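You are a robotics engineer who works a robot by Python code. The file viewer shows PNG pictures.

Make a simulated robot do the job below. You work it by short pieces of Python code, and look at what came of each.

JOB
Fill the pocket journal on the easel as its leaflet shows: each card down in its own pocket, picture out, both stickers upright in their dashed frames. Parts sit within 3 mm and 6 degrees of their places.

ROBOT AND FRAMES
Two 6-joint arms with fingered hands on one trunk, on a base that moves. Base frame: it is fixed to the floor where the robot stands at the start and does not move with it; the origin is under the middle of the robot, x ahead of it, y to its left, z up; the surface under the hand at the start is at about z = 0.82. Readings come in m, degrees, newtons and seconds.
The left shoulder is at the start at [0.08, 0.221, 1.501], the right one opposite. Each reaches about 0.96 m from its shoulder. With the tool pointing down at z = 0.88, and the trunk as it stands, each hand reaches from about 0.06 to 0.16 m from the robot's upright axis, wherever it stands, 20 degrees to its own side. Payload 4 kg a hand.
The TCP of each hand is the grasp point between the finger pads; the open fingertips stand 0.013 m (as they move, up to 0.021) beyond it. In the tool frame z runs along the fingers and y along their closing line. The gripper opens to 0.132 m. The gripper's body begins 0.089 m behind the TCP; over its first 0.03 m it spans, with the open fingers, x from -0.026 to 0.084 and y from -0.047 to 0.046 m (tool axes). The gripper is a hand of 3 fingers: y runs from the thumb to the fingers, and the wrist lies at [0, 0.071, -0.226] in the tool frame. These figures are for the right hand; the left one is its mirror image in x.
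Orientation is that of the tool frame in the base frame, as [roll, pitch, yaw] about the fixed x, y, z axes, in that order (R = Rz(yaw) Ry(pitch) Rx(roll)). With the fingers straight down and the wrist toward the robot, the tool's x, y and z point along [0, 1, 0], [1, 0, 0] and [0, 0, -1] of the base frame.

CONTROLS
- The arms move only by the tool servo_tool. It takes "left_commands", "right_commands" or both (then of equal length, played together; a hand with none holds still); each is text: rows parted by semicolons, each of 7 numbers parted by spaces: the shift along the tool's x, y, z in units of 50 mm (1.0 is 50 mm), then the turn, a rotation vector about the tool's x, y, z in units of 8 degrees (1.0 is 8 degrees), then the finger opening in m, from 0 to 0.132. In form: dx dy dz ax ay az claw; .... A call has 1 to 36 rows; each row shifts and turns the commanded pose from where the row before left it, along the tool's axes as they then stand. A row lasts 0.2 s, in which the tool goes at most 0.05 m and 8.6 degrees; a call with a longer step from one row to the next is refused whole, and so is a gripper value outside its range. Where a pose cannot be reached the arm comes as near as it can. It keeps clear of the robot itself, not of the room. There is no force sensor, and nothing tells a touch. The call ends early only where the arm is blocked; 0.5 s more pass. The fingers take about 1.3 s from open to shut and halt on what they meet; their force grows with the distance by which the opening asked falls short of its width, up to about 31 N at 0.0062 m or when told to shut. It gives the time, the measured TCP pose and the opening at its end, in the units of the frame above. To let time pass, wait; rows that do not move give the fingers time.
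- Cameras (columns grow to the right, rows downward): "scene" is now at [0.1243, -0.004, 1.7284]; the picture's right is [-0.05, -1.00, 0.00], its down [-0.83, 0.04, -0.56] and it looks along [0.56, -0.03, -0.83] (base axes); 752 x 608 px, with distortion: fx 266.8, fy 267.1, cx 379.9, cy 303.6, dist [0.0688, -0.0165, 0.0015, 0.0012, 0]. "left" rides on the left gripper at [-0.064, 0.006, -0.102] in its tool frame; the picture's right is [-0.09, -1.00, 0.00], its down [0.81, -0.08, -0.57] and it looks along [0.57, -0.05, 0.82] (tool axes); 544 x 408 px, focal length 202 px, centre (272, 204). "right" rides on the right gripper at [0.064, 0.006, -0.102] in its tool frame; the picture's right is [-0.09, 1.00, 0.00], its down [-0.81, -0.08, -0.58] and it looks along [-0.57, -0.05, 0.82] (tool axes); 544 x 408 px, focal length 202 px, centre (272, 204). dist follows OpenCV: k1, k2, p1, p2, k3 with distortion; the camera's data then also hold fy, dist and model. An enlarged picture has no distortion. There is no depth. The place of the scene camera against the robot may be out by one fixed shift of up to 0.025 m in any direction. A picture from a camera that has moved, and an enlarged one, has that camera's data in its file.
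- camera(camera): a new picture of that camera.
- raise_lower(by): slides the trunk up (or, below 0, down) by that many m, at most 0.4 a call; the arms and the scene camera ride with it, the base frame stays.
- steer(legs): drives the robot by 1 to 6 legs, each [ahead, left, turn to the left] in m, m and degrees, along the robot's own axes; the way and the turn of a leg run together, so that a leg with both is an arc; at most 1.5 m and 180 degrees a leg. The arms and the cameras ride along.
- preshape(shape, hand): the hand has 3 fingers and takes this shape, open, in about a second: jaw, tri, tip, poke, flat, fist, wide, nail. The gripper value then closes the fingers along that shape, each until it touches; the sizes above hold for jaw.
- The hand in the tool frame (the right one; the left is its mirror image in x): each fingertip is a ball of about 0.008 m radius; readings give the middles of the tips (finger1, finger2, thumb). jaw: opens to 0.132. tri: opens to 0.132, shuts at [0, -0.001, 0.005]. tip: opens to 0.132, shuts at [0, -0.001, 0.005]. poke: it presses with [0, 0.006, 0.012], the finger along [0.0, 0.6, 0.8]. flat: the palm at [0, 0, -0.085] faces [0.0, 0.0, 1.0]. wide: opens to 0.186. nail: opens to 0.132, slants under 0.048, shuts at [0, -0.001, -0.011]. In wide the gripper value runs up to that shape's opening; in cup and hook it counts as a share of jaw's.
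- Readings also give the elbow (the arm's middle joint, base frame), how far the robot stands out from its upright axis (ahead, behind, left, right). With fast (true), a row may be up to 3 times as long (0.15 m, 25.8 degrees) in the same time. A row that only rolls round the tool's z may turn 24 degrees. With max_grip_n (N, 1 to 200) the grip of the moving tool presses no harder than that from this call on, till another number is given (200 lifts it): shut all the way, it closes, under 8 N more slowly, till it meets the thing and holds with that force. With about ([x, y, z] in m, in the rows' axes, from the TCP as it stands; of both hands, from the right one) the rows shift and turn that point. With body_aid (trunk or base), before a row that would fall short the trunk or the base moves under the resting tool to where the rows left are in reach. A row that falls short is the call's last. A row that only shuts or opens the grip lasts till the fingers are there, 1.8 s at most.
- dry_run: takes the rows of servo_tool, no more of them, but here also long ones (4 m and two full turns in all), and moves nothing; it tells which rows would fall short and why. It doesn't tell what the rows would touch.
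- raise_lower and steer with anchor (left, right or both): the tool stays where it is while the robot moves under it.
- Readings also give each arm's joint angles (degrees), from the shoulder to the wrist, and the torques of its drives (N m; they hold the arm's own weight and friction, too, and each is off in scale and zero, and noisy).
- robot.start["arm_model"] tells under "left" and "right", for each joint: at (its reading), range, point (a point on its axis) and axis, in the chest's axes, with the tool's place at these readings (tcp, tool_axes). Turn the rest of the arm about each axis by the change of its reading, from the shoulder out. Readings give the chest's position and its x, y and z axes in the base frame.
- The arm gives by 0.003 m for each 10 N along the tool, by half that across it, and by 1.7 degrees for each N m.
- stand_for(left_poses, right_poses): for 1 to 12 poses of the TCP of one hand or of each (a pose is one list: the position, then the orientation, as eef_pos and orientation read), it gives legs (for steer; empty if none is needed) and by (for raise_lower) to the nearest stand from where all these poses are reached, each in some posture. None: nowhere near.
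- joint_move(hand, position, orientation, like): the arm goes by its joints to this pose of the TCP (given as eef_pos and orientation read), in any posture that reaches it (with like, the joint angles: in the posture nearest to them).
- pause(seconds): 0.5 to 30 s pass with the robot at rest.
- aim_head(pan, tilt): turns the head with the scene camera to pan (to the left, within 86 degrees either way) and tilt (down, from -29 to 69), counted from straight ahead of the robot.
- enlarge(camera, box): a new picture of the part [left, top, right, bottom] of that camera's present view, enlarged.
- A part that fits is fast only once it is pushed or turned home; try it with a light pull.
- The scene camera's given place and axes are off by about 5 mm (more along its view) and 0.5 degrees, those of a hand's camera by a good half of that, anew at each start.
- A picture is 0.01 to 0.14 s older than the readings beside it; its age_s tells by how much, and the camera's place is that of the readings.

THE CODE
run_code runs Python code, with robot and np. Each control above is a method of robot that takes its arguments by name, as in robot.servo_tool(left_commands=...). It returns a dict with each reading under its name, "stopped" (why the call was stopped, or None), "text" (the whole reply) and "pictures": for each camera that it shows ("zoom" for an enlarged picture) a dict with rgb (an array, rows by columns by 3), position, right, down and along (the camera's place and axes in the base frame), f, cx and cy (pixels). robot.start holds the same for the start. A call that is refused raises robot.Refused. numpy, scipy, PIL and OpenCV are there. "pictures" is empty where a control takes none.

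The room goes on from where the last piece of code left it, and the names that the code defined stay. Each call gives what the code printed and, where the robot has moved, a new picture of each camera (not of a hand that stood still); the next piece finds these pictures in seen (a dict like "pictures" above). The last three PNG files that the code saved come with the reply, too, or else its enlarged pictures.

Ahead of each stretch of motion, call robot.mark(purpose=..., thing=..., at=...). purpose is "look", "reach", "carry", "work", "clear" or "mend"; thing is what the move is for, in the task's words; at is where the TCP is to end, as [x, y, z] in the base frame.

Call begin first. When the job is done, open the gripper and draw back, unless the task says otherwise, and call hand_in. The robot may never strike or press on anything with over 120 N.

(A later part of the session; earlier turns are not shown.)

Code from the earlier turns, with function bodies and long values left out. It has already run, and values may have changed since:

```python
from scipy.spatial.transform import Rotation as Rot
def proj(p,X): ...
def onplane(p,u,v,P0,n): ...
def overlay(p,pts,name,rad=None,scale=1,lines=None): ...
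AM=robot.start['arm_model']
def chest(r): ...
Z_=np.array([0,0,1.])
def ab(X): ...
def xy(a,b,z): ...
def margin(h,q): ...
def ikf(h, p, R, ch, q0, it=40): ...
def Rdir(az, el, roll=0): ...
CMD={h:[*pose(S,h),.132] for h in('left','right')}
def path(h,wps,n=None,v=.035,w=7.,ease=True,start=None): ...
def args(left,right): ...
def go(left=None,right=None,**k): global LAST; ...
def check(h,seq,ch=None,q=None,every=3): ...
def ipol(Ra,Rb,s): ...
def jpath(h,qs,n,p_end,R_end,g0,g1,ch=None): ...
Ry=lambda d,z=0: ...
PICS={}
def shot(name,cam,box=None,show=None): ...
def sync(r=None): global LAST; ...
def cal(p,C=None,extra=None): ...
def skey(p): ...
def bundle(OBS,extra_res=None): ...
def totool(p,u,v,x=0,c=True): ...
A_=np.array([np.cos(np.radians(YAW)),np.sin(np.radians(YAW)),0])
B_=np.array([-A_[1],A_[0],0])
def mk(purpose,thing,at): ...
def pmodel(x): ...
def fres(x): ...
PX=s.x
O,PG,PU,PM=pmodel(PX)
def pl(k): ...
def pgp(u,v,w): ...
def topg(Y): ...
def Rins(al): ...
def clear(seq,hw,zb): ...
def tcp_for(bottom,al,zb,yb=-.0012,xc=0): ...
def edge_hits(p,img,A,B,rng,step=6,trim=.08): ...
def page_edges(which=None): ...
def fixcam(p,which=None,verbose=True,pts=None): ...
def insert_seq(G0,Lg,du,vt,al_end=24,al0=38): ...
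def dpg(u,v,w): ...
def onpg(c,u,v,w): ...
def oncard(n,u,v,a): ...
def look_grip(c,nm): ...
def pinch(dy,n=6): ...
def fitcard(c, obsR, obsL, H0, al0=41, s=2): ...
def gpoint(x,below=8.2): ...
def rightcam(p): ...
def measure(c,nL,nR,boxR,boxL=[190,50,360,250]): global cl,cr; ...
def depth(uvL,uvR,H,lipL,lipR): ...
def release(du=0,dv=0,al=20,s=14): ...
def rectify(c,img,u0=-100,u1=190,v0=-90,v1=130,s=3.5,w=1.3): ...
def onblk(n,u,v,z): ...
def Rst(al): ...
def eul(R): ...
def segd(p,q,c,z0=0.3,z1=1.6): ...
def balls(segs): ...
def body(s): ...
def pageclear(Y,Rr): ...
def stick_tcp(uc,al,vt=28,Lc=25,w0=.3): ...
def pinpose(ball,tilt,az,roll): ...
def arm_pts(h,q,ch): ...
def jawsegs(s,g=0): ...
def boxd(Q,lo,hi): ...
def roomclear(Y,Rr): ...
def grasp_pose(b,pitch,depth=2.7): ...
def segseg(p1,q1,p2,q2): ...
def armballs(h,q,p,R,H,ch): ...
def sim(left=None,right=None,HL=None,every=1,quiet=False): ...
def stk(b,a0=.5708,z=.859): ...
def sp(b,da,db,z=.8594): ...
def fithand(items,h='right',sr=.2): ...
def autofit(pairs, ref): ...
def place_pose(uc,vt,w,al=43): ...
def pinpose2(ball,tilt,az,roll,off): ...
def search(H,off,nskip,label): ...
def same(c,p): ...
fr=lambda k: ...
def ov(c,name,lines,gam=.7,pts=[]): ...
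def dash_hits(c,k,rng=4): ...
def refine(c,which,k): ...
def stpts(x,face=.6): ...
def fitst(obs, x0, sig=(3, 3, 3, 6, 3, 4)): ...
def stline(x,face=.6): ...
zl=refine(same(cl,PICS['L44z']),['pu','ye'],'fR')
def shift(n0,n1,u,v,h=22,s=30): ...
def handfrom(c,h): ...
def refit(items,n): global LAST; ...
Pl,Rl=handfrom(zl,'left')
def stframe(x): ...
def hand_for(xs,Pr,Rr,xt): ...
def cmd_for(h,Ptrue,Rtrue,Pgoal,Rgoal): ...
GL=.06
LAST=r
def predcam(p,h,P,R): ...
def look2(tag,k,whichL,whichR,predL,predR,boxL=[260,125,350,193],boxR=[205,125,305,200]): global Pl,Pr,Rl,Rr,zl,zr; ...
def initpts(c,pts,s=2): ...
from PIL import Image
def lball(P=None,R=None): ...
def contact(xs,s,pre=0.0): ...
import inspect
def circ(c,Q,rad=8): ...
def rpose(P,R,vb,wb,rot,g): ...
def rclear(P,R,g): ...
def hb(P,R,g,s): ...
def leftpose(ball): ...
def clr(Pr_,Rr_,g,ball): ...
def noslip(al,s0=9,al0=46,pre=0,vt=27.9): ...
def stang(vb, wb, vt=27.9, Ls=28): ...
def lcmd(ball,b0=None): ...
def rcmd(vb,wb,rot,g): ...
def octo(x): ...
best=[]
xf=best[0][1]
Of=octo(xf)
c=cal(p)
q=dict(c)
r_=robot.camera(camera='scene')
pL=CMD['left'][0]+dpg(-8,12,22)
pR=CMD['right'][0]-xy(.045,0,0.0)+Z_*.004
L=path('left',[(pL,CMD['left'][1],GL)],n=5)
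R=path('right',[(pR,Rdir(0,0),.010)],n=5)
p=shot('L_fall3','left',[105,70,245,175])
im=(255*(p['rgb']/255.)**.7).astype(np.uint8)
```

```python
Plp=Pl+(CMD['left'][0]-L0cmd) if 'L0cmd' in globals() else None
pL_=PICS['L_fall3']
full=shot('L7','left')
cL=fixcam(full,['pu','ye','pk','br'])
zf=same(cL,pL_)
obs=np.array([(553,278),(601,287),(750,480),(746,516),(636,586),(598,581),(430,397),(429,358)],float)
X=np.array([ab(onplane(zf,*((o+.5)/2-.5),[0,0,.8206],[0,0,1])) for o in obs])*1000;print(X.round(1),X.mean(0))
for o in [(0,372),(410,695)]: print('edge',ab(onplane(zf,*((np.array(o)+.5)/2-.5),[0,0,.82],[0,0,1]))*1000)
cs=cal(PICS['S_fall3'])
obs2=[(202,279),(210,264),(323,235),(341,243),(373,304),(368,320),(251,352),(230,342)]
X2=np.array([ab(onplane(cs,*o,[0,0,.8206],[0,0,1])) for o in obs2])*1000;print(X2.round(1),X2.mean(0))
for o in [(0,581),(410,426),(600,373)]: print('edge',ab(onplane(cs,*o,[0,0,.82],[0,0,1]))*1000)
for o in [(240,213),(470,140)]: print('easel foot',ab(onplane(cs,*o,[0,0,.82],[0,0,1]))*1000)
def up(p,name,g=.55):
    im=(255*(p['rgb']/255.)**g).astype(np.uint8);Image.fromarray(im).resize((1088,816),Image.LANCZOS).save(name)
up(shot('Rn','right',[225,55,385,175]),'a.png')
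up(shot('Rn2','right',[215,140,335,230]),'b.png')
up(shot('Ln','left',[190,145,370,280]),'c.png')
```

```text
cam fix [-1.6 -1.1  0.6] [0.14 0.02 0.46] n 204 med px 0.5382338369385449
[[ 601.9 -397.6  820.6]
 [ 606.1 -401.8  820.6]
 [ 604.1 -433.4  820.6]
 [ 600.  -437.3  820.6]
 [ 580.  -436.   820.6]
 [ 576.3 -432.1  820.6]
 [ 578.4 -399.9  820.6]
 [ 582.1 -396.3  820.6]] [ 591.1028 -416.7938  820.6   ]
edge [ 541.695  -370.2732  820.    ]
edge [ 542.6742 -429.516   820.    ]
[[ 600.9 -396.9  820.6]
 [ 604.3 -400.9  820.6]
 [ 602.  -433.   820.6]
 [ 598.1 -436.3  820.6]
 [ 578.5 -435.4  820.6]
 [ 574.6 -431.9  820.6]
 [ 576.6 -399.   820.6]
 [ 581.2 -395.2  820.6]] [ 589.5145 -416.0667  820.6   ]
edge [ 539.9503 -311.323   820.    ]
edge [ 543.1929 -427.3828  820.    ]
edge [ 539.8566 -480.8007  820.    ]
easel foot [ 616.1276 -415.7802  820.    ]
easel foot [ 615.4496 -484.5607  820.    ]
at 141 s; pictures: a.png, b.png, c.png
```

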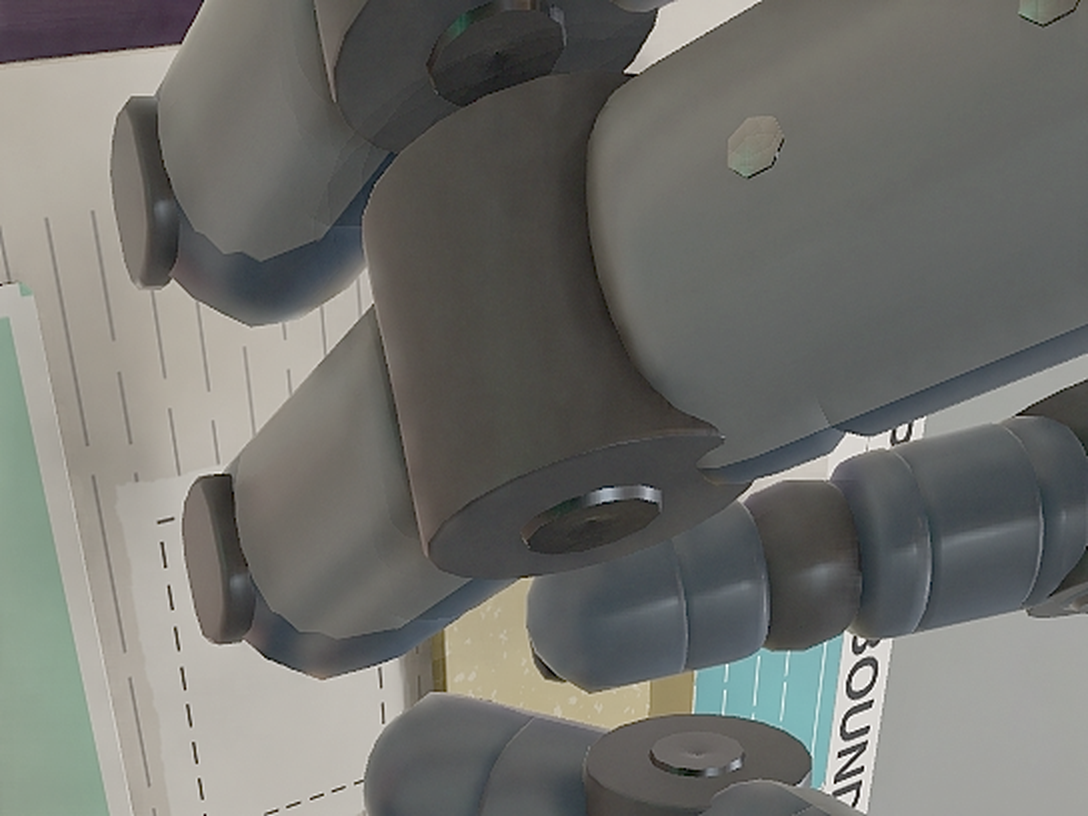

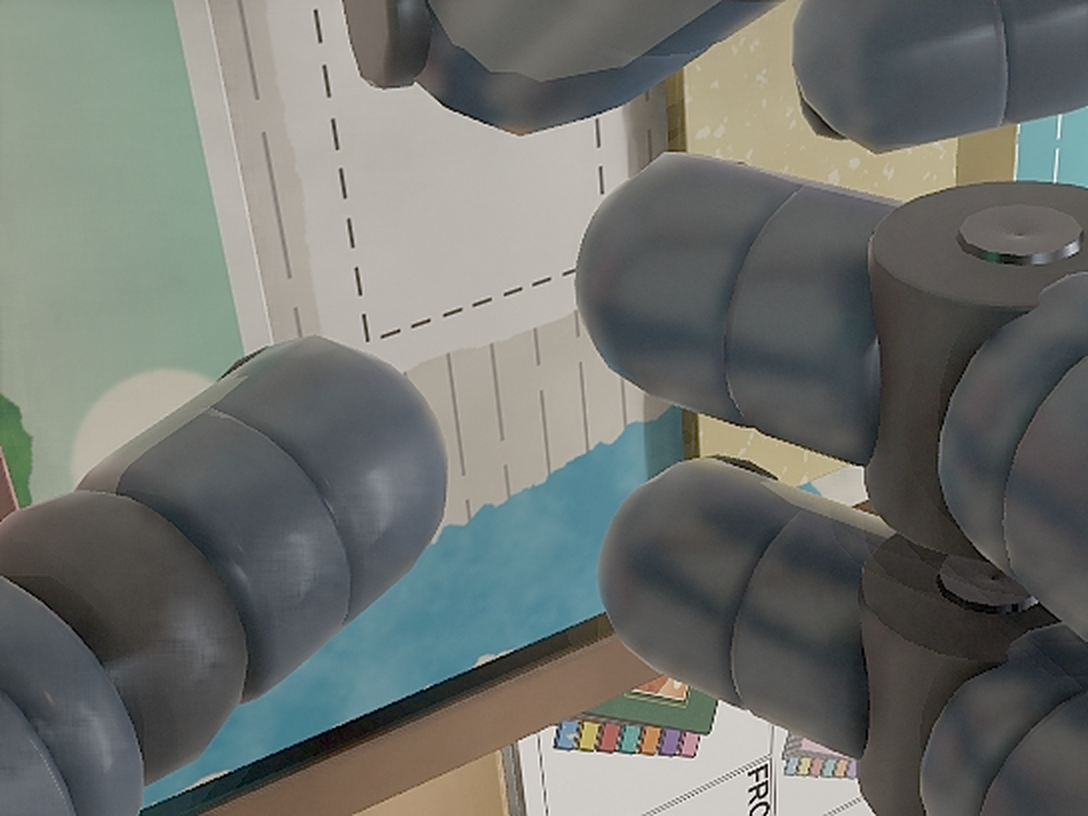

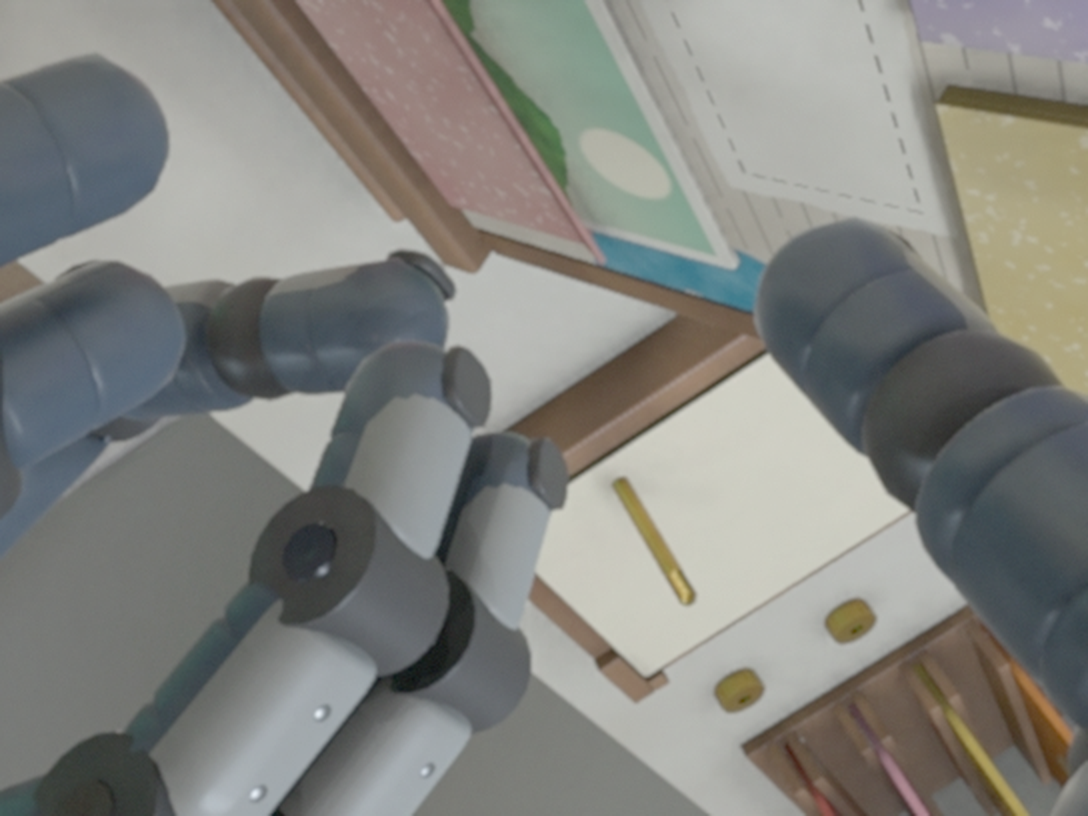

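```python
for h in('left','right'): print(h,np.array(AM[h]['range']).round(0).tolist())
def Rfrom(z,y):
    z=np.array(z,float);z/=np.linalg.norm(z);y=np.array(y,float);y=y-z*(y@z);y/=np.linalg.norm(y);return np.stack([np.cross(y,z),y,z],1)
def thumb_off(g): return np.array([0,-8.3-g*500,4.0])/1000
def ledge_pose(h,uc,vb,wb,beta,g,lift=8,yaw=0):
    # thumb ball at page (uc,vb,wb); hand from below, fingers to the hand's own side, lifted by 'lift' degrees off the page
    s=-1 if h=='left' else 1;b=np.radians(beta)
    R=Rfrom((0,np.cos(b),-np.sin(b)),(s,0,0))
    R=Rot.from_euler('y',-s*lift,degrees=True).as_matrix()@R
    R=PG@Rot.from_euler('z',s*yaw,degrees=True).as_matrix()@R
    return pgp(uc,vb,wb)-R@thumb_off(g),R,g
def top_pose(uc,vb,w,beta,al=None,depth=4.5,g=0):
    # hand from above, fingers behind the sticker; its bottom edge at (uc,vb,w)
    al=beta-5 if al is None else al;b=np.radians(beta);a=np.radians(al)
    R=PG@Rfrom((0,-np.cos(b),-np.sin(b)),(0,np.sin(b),-np.cos(b)))
    mid=pgp(uc,vb+(28-depth)*np.cos(a),w+(28-depth)*np.sin(a))
    return mid-R@np.array([0,-.0019,.0046]),R,g
ch=chest(LAST)
def multi_ik(h,p,R,n=25):
    rg=np.array(AM[h]['range'],float);rs=np.random.RandomState(0);out=[]
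    for k in range(n):
        q0=rs.uniform(rg[:,0],rg[:,1]);q0[2]=0
        q,e=ikf(h,p,R,ch,q0,60);q=(q+180)%360-180
        if e<1 and not any(np.abs(q-o).max()<2 for o in out): out.append(q)
    return sorted([(round(margin(h,q)),q.round(0).tolist()) for q in out],reverse=True)[:3]
for beta,yaw,g in [(44,0,.06),(44,20,.06),(55,0,.06),(55,20,.06),(55,35,.06),(65,20,.06)]:
    P=ledge_pose('left',114.2,-3.3,9.5,beta,g,15,yaw);print('ledge',beta,yaw,ab(P[0]).round(3),multi_ik('left',*P[:2]))
for beta in(50,70,90,100):
    P=top_pose(114.2,.5,0,beta,46);print('top',beta,ab(P[0]).round(3),multi_ik('right',*P[:2]))
print('drag',multi_ik('right',xy(.558,-.417,.772),Rdir(0,-30)),multi_ik('right',xy(.511,-.417,.772),Rdir(0,-30)),multi_ik('right',xy(.53,-.417,.822),Rdir(0,-18)))
```

```text
left [[-107.0, 107.0], [-66.0, 124.0], [0.0, 0.0], [2.0, 147.0], [-164.0, 164.0], [-115.0, 115.0], [-172.0, 172.0]]
right [[-107.0, 107.0], [-66.0, 124.0], [0.0, 0.0], [2.0, 147.0], [-164.0, 164.0], [-115.0, 115.0], [-172.0, 172.0]]
ledge 44 0 [ 0.654 -0.419  0.942] []
ledge 44 20 [ 0.66  -0.42   0.953] [(53, [-53.0, 23.0, 0.0, 55.0, 74.0, 32.0, -11.0]), (3, [-53.0, 23.0, 0.0, 55.0, -106.0, -32.0, 169.0]), (-20, [127.0, -75.0, 0.0, 55.0, 33.0, -71.0, -132.0])]
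ledge 55 0 [ 0.654 -0.419  0.943] [(37, [-57.0, 34.0, 0.0, 39.0, 76.0, 50.0, 13.0]), (4, [-57.0, 34.0, 0.0, 39.0, -104.0, -50.0, -168.0]), (-16, [123.0, -71.0, 0.0, 39.0, 53.0, -69.0, -125.0])]
ledge 55 20 [ 0.66  -0.42   0.953] [(53, [-54.0, 24.0, 0.0, 60.0, 98.0, 36.0, -27.0]), (19, [-54.0, 24.0, 0.0, 60.0, -82.0, -36.0, 153.0]), (-19, [126.0, -81.0, 0.0, 60.0, 41.0, -64.0, -128.0])]
ledge 55 35 [ 0.664 -0.424  0.961] [(55, [-52.0, 20.0, 0.0, 71.0, -56.0, -34.0, 116.0]), (40, [-52.0, 20.0, 0.0, 71.0, 124.0, 34.0, -64.0]), (-21, [128.0, -87.0, 0.0, 71.0, 33.0, -58.0, -134.0])]
ledge 65 20 [ 0.66  -0.42   0.954] [(50, [-55.0, 26.0, 0.0, 63.0, 114.0, 43.0, -36.0]), (28, [-55.0, 26.0, 0.0, 63.0, -66.0, -43.0, 144.0]), (-20, [125.0, -86.0, 0.0, 63.0, 48.0, -57.0, -126.0])]
top 50 [ 0.67  -0.455  0.964] [(-24, [1.0, 33.0, 0.0, 87.0, 170.0, 139.0, 155.0]), (-24, [1.0, 33.0, 0.0, 87.0, -10.0, -139.0, -25.0]), (-72, [-179.0, -45.0, 0.0, -63.0, 172.0, -127.0, -23.0])]
top 70 [ 0.669 -0.455  0.964] [(-10, [4.0, 21.0, 0.0, 103.0, -0.0, -125.0, -22.0]), (-16, [4.0, 21.0, 0.0, 103.0, 180.0, 125.0, 158.0]), (-69, [-176.0, -119.0, 0.0, 103.0, 180.0, -16.0, -22.0])]
top 90 [ 0.667 -0.455  0.963] [(11, [7.0, 9.0, 0.0, 112.0, 9.0, -104.0, -22.0]), (-7, [7.0, 9.0, 0.0, 112.0, -171.0, 104.0, 158.0]), (-66, [-173.0, -115.0, 0.0, 112.0, 150.0, 17.0, 4.0])]
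top 100 [ 0.666 -0.455  0.963] [(24, [9.0, 4.0, 0.0, 114.0, 13.0, -91.0, -24.0]), (-3, [9.0, 4.0, 0.0, 114.0, -167.0, 91.0, 156.0]), (-64, [-171.0, -111.0, 0.0, 114.0, 155.0, 32.0, -3.0])]
drag [(42, [10.0, -13.0, 0.0, 104.0, 10.0, -73.0, -29.0]), (-6, [10.0, -13.0, 0.0, 104.0, -170.0, 73.0, 151.0]), (-63, [-170.0, -85.0, 0.0, 104.0, 165.0, 38.0, -15.0])] [(38, [15.0, -19.0, 0.0, 109.0, 11.0, -73.0, -35.0]), (-5, [15.0, -19.0, 0.0, 109.0, -169.0, 73.0, 145.0]), (-58, [-165.0, -83.0, 0.0, 109.0, 164.0, 44.0, -20.0])] [(35, [17.0, -21.0, 0.0, 112.0, 19.0, -66.0, -39.0]), (3, [17.0, -21.0, 0.0, 112.0, -161.0, 66.0, 141.0]), (-56, [-163.0, -85.0, 0.0, 112.0, 159.0, 57.0, -19.0])]
at 141 s; pictures: none, as the robot has not moved
```

```python
def multi_ik(h,p,R,n=14,dz=0,dxy=(0,0)):
    rg=np.array(AM[h]['range'],float);rs=np.random.RandomState(0);out=[];c=(ch[0]+np.array([*dxy,dz]),ch[1])
    for k in range(n):
        q0=rs.uniform(rg[:,0],rg[:,1])*np.array([.4,.4,0,1,1,1,1]);q0[3]=70
        q,e=ikf(h,p,R,c,q0,40);q=(q+180)%360-180
        if e<1 and not any(np.abs(q-o).max()<2 for o in out): out.append(q)
    return sorted([(round(margin(h,q)),q.round(0).astype(int).tolist()) for q in out],reverse=True)[:2]
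RZ=Rot.from_euler('z',180,degrees=True).as_matrix()
for dz in(0,.08,.15):
  print('dz',dz)
  for uc in(114.2,-20.3):
    for beta in(50,75,97):
        P=top_pose(uc,.5,0,beta,46);print(' L top',uc,beta,multi_ik('left',*P[:2],dz=dz),' R180',multi_ik('left',P[0],P[1]@RZ,dz=dz))
    for beta,yaw in((44,0),(50,20)):
        P=ledge_pose('right',uc,-3.3,9.5,beta,.06,15,yaw);print(' R ledge',uc,beta,yaw,multi_ik('right',*P[:2],dz=dz))
  print(' L drag',multi_ik('left',xy(.558,-.417,.772),Rdir(-4,-30),dz=dz),multi_ik('left',xy(.53,-.417,.822),Rdir(-4,-18),dz=dz))
```

```text
dz 0
 L top 114.2 50 []  R180 [(39, [-49, 48, 0, 52, 125, 76, 70]), (39, [-49, 48, 0, 52, -55, -76, -110])]
 L top 114.2 75 [(17, [-46, 52, 0, 49, -4, -98, 64]), (-12, [-46, 52, 0, 49, 176, 98, -116])]  R180 [(42, [-55, 43, 0, 49, 96, 73, 87]), (42, [-55, 43, 0, 49, -84, -73, -93])]
 L top 114.2 97 [(27, [-52, 44, 0, 53, -25, -88, 70]), (9, [-52, 44, 0, 53, 155, 88, -110])]  R180 [(21, [-57, 48, 0, 23, 69, 82, 112]), (21, [-57, 48, 0, 23, -111, -82, -68])]
 R ledge 114.2 44 0 [(44, [22, 1, 0, 80, 102, -71, -29]), (21, [22, 1, 0, 80, -78, 71, 151])]
 R ledge 114.2 50 20 [(34, [25, 5, 0, 83, 84, -81, -28]), (20, [25, 5, 0, 83, -96, 81, 152])]
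 L top -20.3 50 [(-11, [-32, 41, 0, 74, 19, -126, 60]), (-11, [-32, 41, 0, 74, -161, 126, -120])]  R180 [(33, [-43, 27, 0, 89, 130, 82, 53]), (33, [-43, 27, 0, 89, -50, -82, -127])]
 L top -20.3 75 [(0, [-40, 30, 0, 87, -5, -115, 57]), (-11, [-40, 30, 0, 87, 175, 115, -123])]  R180 [(44, [-50, 19, 0, 88, 102, 71, 70]), (44, [-50, 19, 0, 88, -78, -71, -110])]
 L top -20.3 97 [(15, [-47, 22, 0, 90, -25, -100, 59]), (9, [-47, 22, 0, 90, 155, 100, -121])]  R180 [(44, [-53, 17, 0, 76, 73, 71, 92]), (44, [-53, 17, 0, 76, -107, -71, -88])]
 R ledge -20.3 44 0 [(56, [2, -10, 0, 91, 107, -52, -34]), (26, [2, -10, 0, 91, -73, 52, 146])]
 R ledge -20.3 50 20 [(50, [9, -7, 0, 96, 83, -65, -25]), (17, [9, -7, 0, 96, -97, 65, 155])]
 L drag [(42, [-59, 33, 0, 44, -20, -72, 79]), (4, [-59, 33, 0, 44, 160, 72, -101])] [(37, [-65, 29, 0, 53, -32, -78, 85]), (16, [-65, 29, 0, 53, 148, 78, -95])]
dz 0.08
 L top 114.2 50 []  R180 [(34, [-49, 50, 0, 36, 121, 68, 83]), (34, [-49, 50, 0, 36, -59, -68, -97])]
 L top 114.2 75 [(30, [-46, 53, 0, 32, -4, -83, 65]), (-12, [-46, 53, 0, 32, 176, 83, -115])]  R180 [(15, [-55, 52, 0, 17, 89, 72, 111]), (15, [-55, 52, 0, 17, -91, -72, -69])]
 L top 114.2 97 [(32, [-52, 47, 0, 34, -26, -73, 77]), (10, [-52, 47, 0, 34, 154, 73, -103])]  R180 []
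 R ledge 114.2 44 0 [(40, [22, 7, 0, 58, 106, -75, -45]), (37, [22, 7, 0, 58, -74, 75, 135])]
 R ledge 114.2 50 20 [(35, [25, 9, 0, 65, 86, -80, -43]), (35, [25, 9, 0, 65, -94, 80, 137])]
 L top -20.3 50 [(0, [-32, 38, 0, 66, 17, -115, 56]), (0, [-32, 38, 0, 66, -163, 115, -124])]  R180 [(41, [-43, 24, 0, 81, -52, -74, -117]), (36, [-43, 24, 0, 81, 128, 74, 63])]
 L top -20.3 75 [(12, [-40, 27, 0, 79, -4, -103, 58]), (-12, [-40, 27, 0, 79, 176, 103, -122])]  R180 [(46, [-50, 18, 0, 76, -83, -69, -96]), (46, [-50, 18, 0, 75, 97, 69, 84])]
 L top -20.3 97 [(27, [-47, 20, 0, 80, -24, -88, 64]), (8, [-47, 20, 0, 80, 156, 88, -116])]  R180 [(39, [-53, 19, 0, 59, 69, 76, 107]), (39, [-53, 19, 0, 59, -111, -76, -73])]
 R ledge -20.3 44 0 [(48, [2, -5, 0, 71, 116, -58, -50]), (42, [2, -5, 0, 71, -64, 58, 130])]
 R ledge -20.3 50 20 [(51, [9, -4, 0, 80, 90, -64, -40]), (32, [9, -4, 0, 80, -90, 64, 140])]
 L drag [] []
dz 0.15
 L top 114.2 50 []  R180 []
 L top 114.2 75 []  R180 []
 L top 114.2 97 []  R180 []
 R ledge 114.2 44 0 [(10, [22, 26, 0, 12, 111, -84, -71]), (10, [22, 26, 0, 12, -69, 84, 109])]
 R ledge 114.2 50 20 [(35, [25, 17, 0, 39, 90, -80, -60]), (35, [25, 17, 0, 39, -90, 80, 120])]
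 L top -20.3 50 [(11, [-32, 37, 0, 54, 16, -104, 53]), (0, [-32, 37, 0, 54, -164, 104, -127])]  R180 [(48, [-43, 23, 0, 70, -56, -67, -108]), (40, [-43, 23, 0, 70, 124, 67, 72])]
 L top -20.3 75 [(23, [-40, 26, 0, 69, -4, -92, 58]), (-12, [-40, 26, 0, 69, 176, 92, -122])]  R180 [(47, [-50, 20, 0, 61, 92, 68, 98]), (47, [-50, 20, 0, 61, -88, -68, -82])]
 L top -20.3 97 [(37, [-47, 21, 0, 67, -25, -78, 69]), (9, [-47, 21, 0, 67, 155, 77, -111])]  R180 [(29, [-53, 28, 0, 31, 66, 83, 124]), (29, [-53, 28, 0, 31, -114, -83, -56])]
 R ledge -20.3 44 0 [(45, [2, 4, 0, 47, -56, 66, 114]), (40, [2, 4, 0, 47, 124, -66, -66])]
 R ledge -20.3 50 20 [(50, [9, 2, 0, 60, 97, -65, -55]), (47, [9, 2, 0, 60, -83, 65, 125])]
 L drag [] []
at 141 s; pictures: none, as the robot has not moved
```

```python
def drag_pose(a,b,z,az,el,g):
    R=Rdir(az,el);return xy(a/1000,b/1000,z/1000)-R@np.array([0,.008+g/2,.005]),R,g
def easelclr(h,seq):
    s=1 if h=='right' else -1;out=[]
    for p,R,g in seq:
        Y,ra=hb(p,R,g,s);Q=np.stack([Y@A_,Y@B_,Y[:,2]],1)
        out.append([((boxd(Q,[.608,-.55,.82],[.66,-.22,.862])-ra)*1000).min(),((boxd(Q,[.542,-2,.70],[1.1,1,.82])-ra)*1000).min()])
    return np.array(out).round(0).T
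w1=(xy(.555,-.445,.915),Rdir(-1,-14),.05)
w2=drag_pose(572,-420,862,-3.6,-30,.12)
w3=drag_pose(595,-417.3,834,-3.6,-30,.12)
R=path('right',[w1,w2,w3],v=.03)
print(len(R));sim(None,R,every=2);print(easelclr('right',R));print(robot.dry_run(**args(None,R))['text'][:600])
E=path('right',[drag_pose(596,-417.3,828,-3.6,-30,.12),drag_pose(547.3,-417.3,828,0,-12,.12)],start=w3,v=.01)
print(easelclr('right',E));print(robot.dry_run(**args(None,R+E))['text'][:300])
```

```text
10
row, arm-arm, Lpage, Rpage, Rtable, Rblock, Lmargin, Rmargin, ikerr
[[  0  11  22  42  79 243  23  31   0]
 [  2  16  22  68  59 248  23  26   0]
 [  4  34  22  81  11 237  23  26   0]
 [  6  64  22  57  19 216  23  32   0]
 [  8  88  22 172  11 198  23  40   0]]
min [  0.    6.6  21.9  41.5   5.6 194.7  22.9  25.1   0.1] ql [ -43.   27.    0.   90.  -23.  -59. -149.] qr [  8. -14.   0. 106.   8. -73. -23.]
[[53. 53. 49. 55. 68. 51. 36. 25. 10.  4.]
 [79. 70. 61. 43. 13. 15. 25. 27. 11.  6.]]
every row is in reach
right fingertips at the last pose, as now bent (base frame): [[0.665, -0.208, 0.786], [0.671, -0.231, 0.786], [0.654, -0.224, 0.763]]
[[ 4.  6. 16. 32. 47. 53.]
 [ 3. -1. -2. -2. -1. -0.]]
every row is in reach
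right fingertips at the last pose, as now bent (base frame): [[0.634, -0.22, 0.774], [0.642, -0.243, 0.774], [0.632, -0.233, 0.748]]
at 141 s; pictures: scene
```

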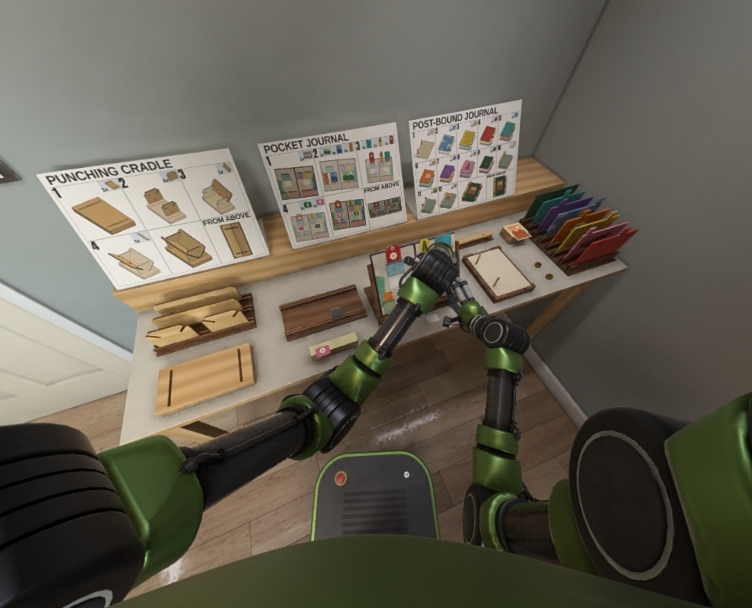

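```python
for z in(.83,.845,.86):
    print(z,[ (ab(onplane(zf,*((np.array(o)+.5)/2-.5),[0,0,z],[0,0,1]))*1000).round(1) for o in [(455,0),(1088,765)]])
w1=(xy(.56,-.448,.925),Rdir(-1,-10),.025)
w1b=(xy(.525,-.43,.865),Rdir(-2,-24),.09)
w2=drag_pose(566,-420,858,-3.6,-30,.12)
R=path('right',[w1,w1b,w2,w3],v=.026)
print(len(R));sim(None,R,every=2);print(easelclr('right',R));print(easelclr('right',[(p,R_,R[max(i-2,0)][2]) for i,(p,R_,g) in enumerate(R)]));print(robot.dry_run(**args(None,R))['text'][:60])
```

```text
0.83 [array([ 616.5, -368. ,  830. ]), array([ 617.9, -503.2,  830. ])]
0.845 [array([ 618.5, -366.1,  845. ]), array([ 619.7, -492.6,  845. ])]
0.86 [array([ 620.4, -364.3,  860. ]), array([ 621.6, -482.1,  860. ])]
12
row, arm-arm, Lpage, Rpage, Rtable, Rblock, Lmargin, Rmargin, ikerr
[[  0  12  22  42  81 243  23  31   0]
 [  2  15  22  68  66 249  23  27   0]
 [  4  35  22  93  40 246  23  24   0]
 [  6  49  22  81  22 233  23  26   0]
 [  8  75  22  59  34 216  23  33   0]
 [ 10  90  22 171   9 198  23  40   0]]
min [  0.    7.5  21.9  41.8   5.6 194.7  22.9  24.2   0.1] ql [ -43.   27.    0.   90.  -23.  -59. -149.] qr [  8. -14.   0. 106.   8. -73. -23.]
[[53. 58. 55. 55. 66. 75. 62. 47. 36. 27. 11.  4.]
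 [81. 75. 68. 61. 40. 23. 28. 32. 35. 20.  9.  6.]]
[[53. 60. 59. 59. 65. 69. 60. 50. 42. 31. 12.  4.]
 [81. 76. 70. 65. 54. 33. 20. 25. 27. 13.  7.  6.]]
every row is in reach
right fingertips at the last pose, as
at 141 s; pictures: scene
```

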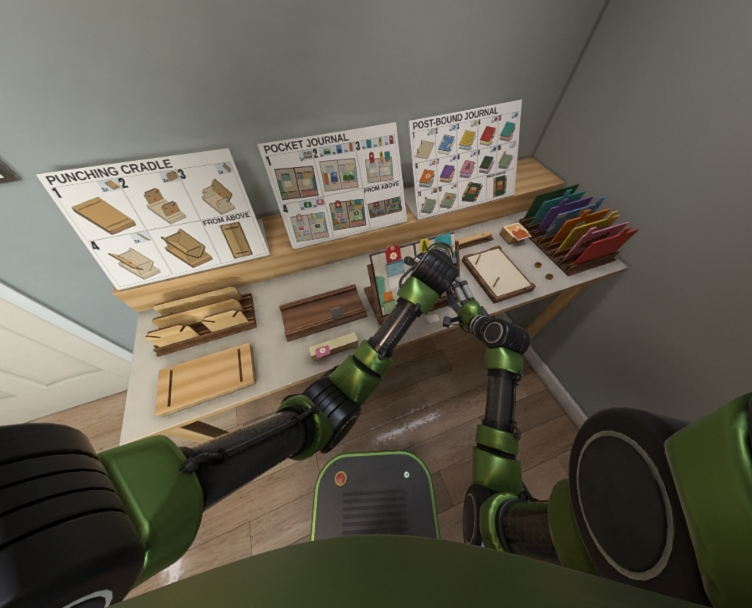

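```python
mk('mend','green fern sticker',R[-1][0])
r=go(right=R)
print(r['right_fingertips'])
up(shot('Ld1','left',[130,85,230,160]),'a.png',.7)
up(shot('Rd1','right',[300,130,460,250]),'b.png',.7)
```

```text
right abz [ 0.5582 -0.415   0.7784] err mm [1.4 0.4 0.8] deg [-0.14 -0.24 -0.05] grip 0.1205 q [7.7, -14.7, 0.0, 106.7, 7.6, -73.3, -23.3]
stopped None t 143.5
[[0.0118, 0.0683, 0.0061], [-0.0112, 0.0672, 0.0052], [-0.001, -0.0692, 0.0038]]
at 144 s; pictures: scene, right, a.png, b.png
```

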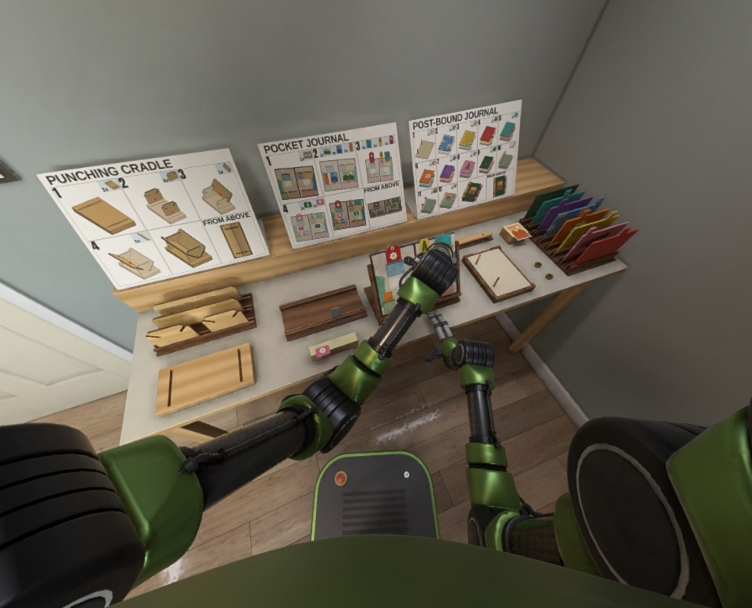

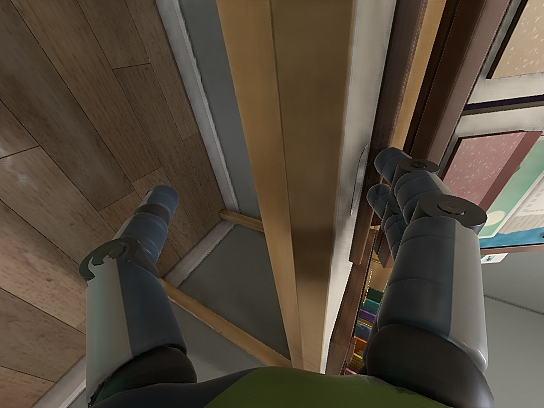

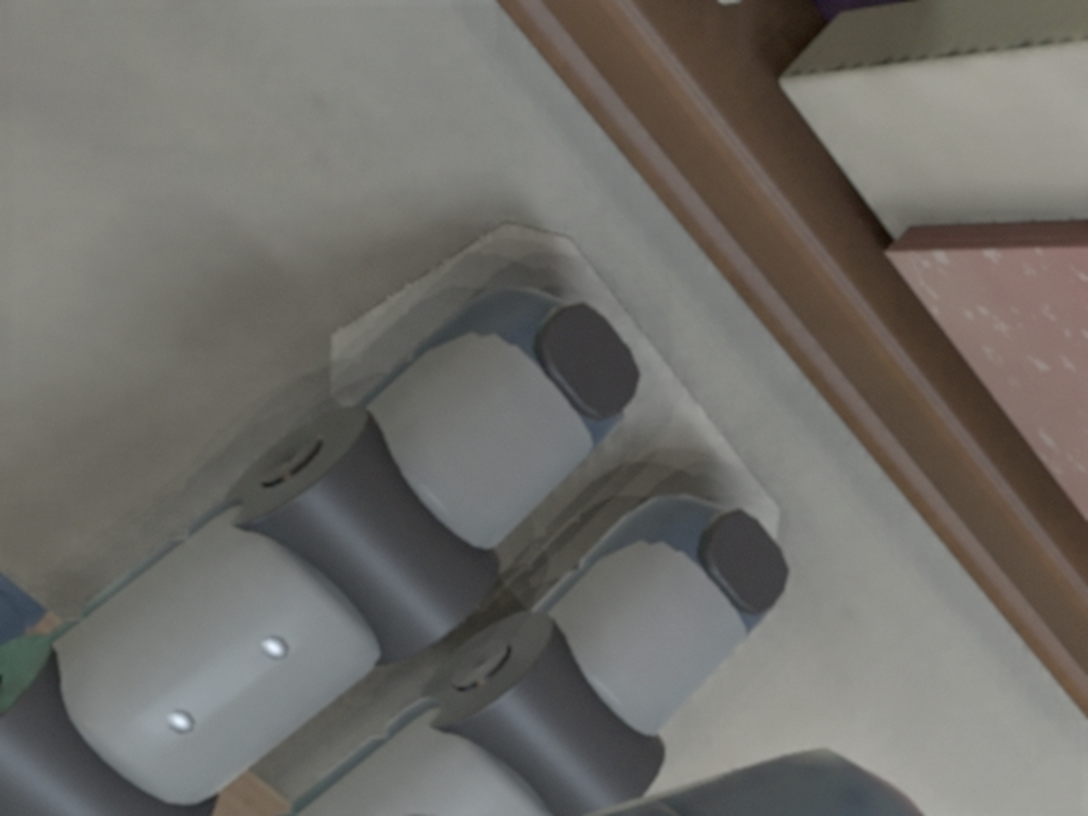

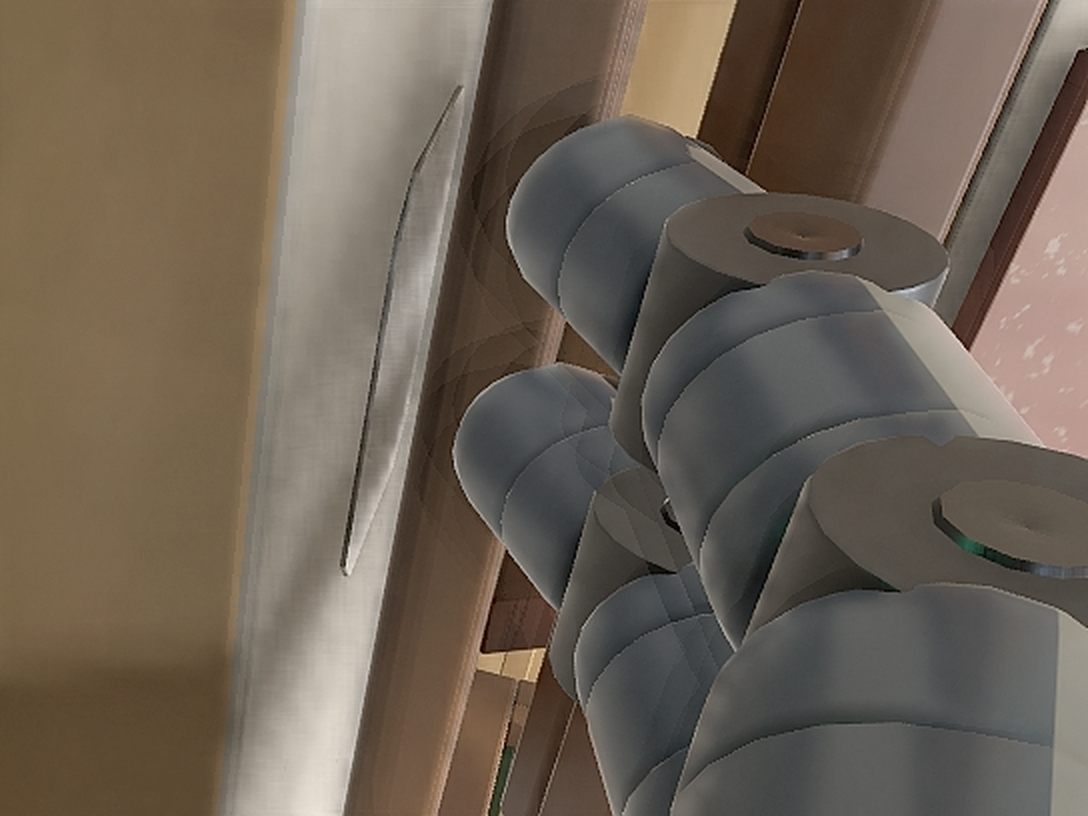

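```python
def dragrows(t0,t1,n,z=826.4):
    out=[]
    for t in np.linspace(t0,t1,n+1)[1:]:
        out.append(drag_pose(595+(547-595)*t,-417.3,z,-3.6*(1-t),-30+18*t,.12))
    return out
R=[drag_pose(595,-417.3,z,-3.6,-30,.12) for z in(831,828.3,826.9,826.4)]+dragrows(0,.03,1)+dragrows(.03,.43,4)+dragrows(.43,.47,1)
print(easelclr('right',R));print(robot.dry_run(**args(None,R))['text'][:60])
mk('mend','green fern sticker',R[-1][0])
r=go(right=R)
print(r['right_fingertips'])
up(shot('Ld2','left',[110,85,230,175]),'a.png',.7)
up(shot('Rd2','right',[300,130,460,250]),'b.png',.7)
```

```text
[[ 4.  4.  4.  4.  6. 11. 16. 21. 25. 27.]
 [ 3. -0. -2. -2. -2. -2. -2. -2. -2. -2.]]
every row is in reach
right fingertips at the last pose, as 
right abz [ 0.5423 -0.4165  0.7664] err mm [-0.4 -0.4  1.4] deg [-0.09 -0.07 -0.14] grip 0.1195 q [12.9, -18.6, 0.0, 103.6, 15.3, -60.5, -33.7]
stopped None t 146.1
[[0.0131, 0.0679, 0.0046], [-0.0112, 0.0672, 0.0052], [-0.001, -0.0692, 0.0038]]
at 146 s; pictures: scene, right, a.png, b.png
```

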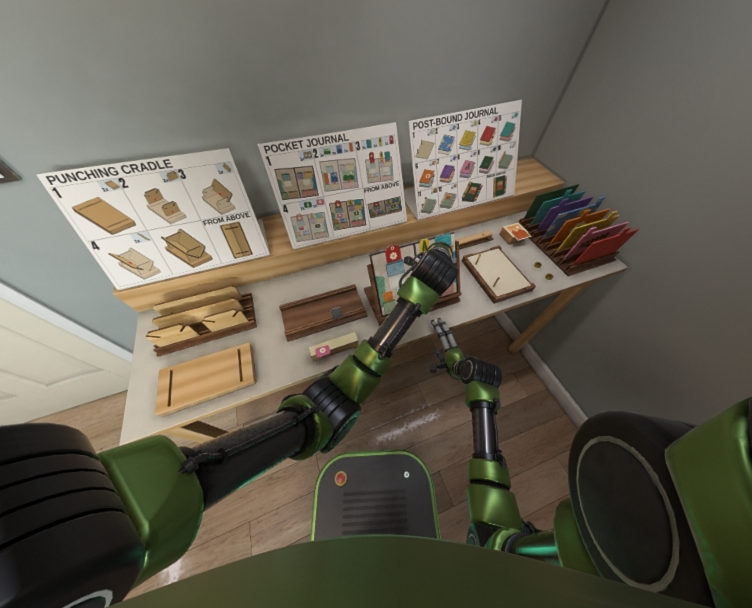

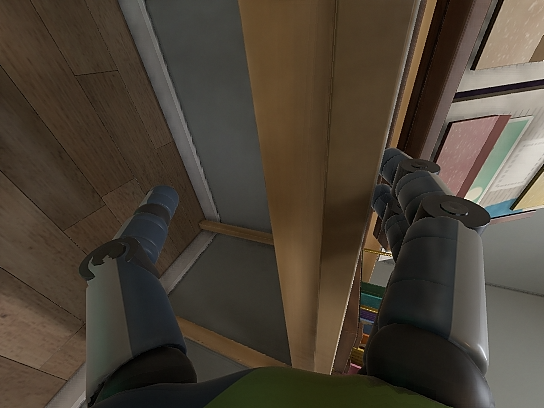

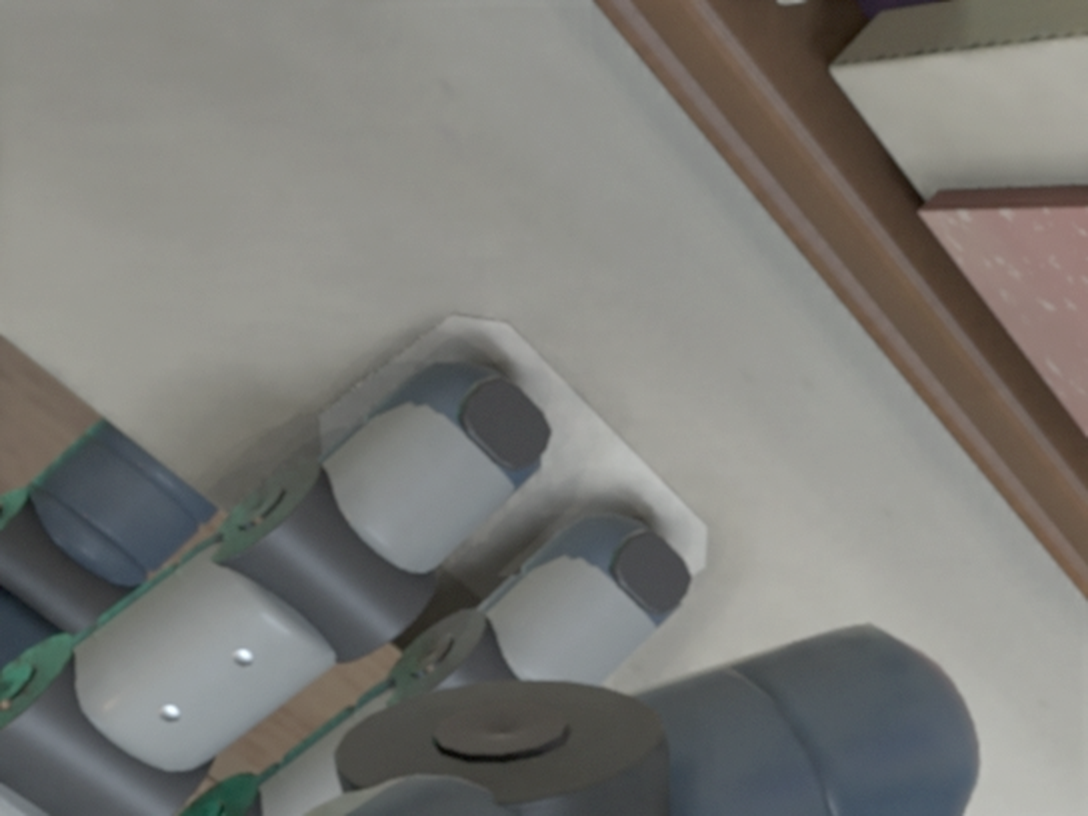

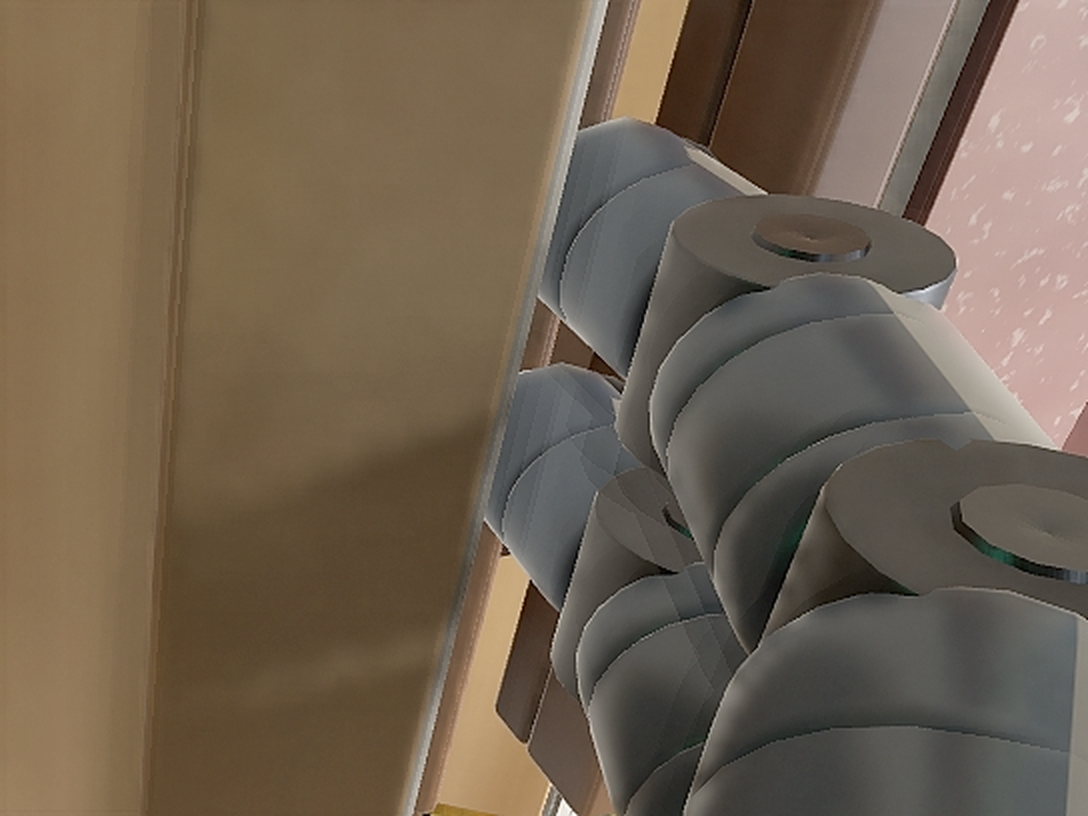

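```python
def tab(c,pts,z=.8206): return np.array([ab(onplane(c,*((np.array(o)+.5)/2-.5),[0,0,z],[0,0,1])) for o in pts])*1000
zf=same(cL,PICS['Ld2'])
print(tab(zf,[(450,316),(503,321),(707,528),(704,566),(319,416)]).round(1))
print(tab(zf,[(0,335),(215,507)],.82).round(1))
```

```text
[[ 578.8 -398.7  820.6]
 [ 582.9 -402.3  820.6]
 [ 582.8 -434.8  820.6]
 [ 578.9 -438.4  820.6]
 [ 559.1 -398.7  820.6]]
[[ 541.7 -375.   820. ]
 [ 541.8 -399.8  820. ]]
at 146 s; pictures: none, as the robot has not moved
```

```python
a0=595-48*.47;el0=-30+18*.47
R=[drag_pose(a0+(547.7-a0)*t,-417.3,826.4,-1.9,el0+(-11-el0)*t,.12) for t in(.08,.28,.52,.76,.93,1)]
print(easelclr('right',R));print(robot.dry_run(**args(None,R))['text'][:60])
r=go(right=R)
up(shot('Ld3','left',[90,95,210,185]),'a.png',.7)
c=cal(shot('R_','right'));uv=proj(c,xy(.536,-.418,.82))[0];print(uv)
up(shot('Rd3','right',[int(uv[0])-46,int(uv[1])-35,int(uv[0])+47,int(uv[1])+35]),'b.png',.5)
```

```text
[[29. 34. 40. 46. 50. 52.]
 [-2. -2. -2. -2. -2. -2.]]
every row is in reach
right fingertips at the last pose, as 
right abz [ 0.53   -0.4172  0.7622] err mm [ 0.3 -0.4  1.6] deg [-0.22  0.04  0.05] grip 0.1199 q [17.6, -21.4, 0.0, 98.6, 28.5, -46.8, -48.0]
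stopped None t 147.9
[376.2337 190.1842]
at 148 s; pictures: scene, right, a.png, b.png
```

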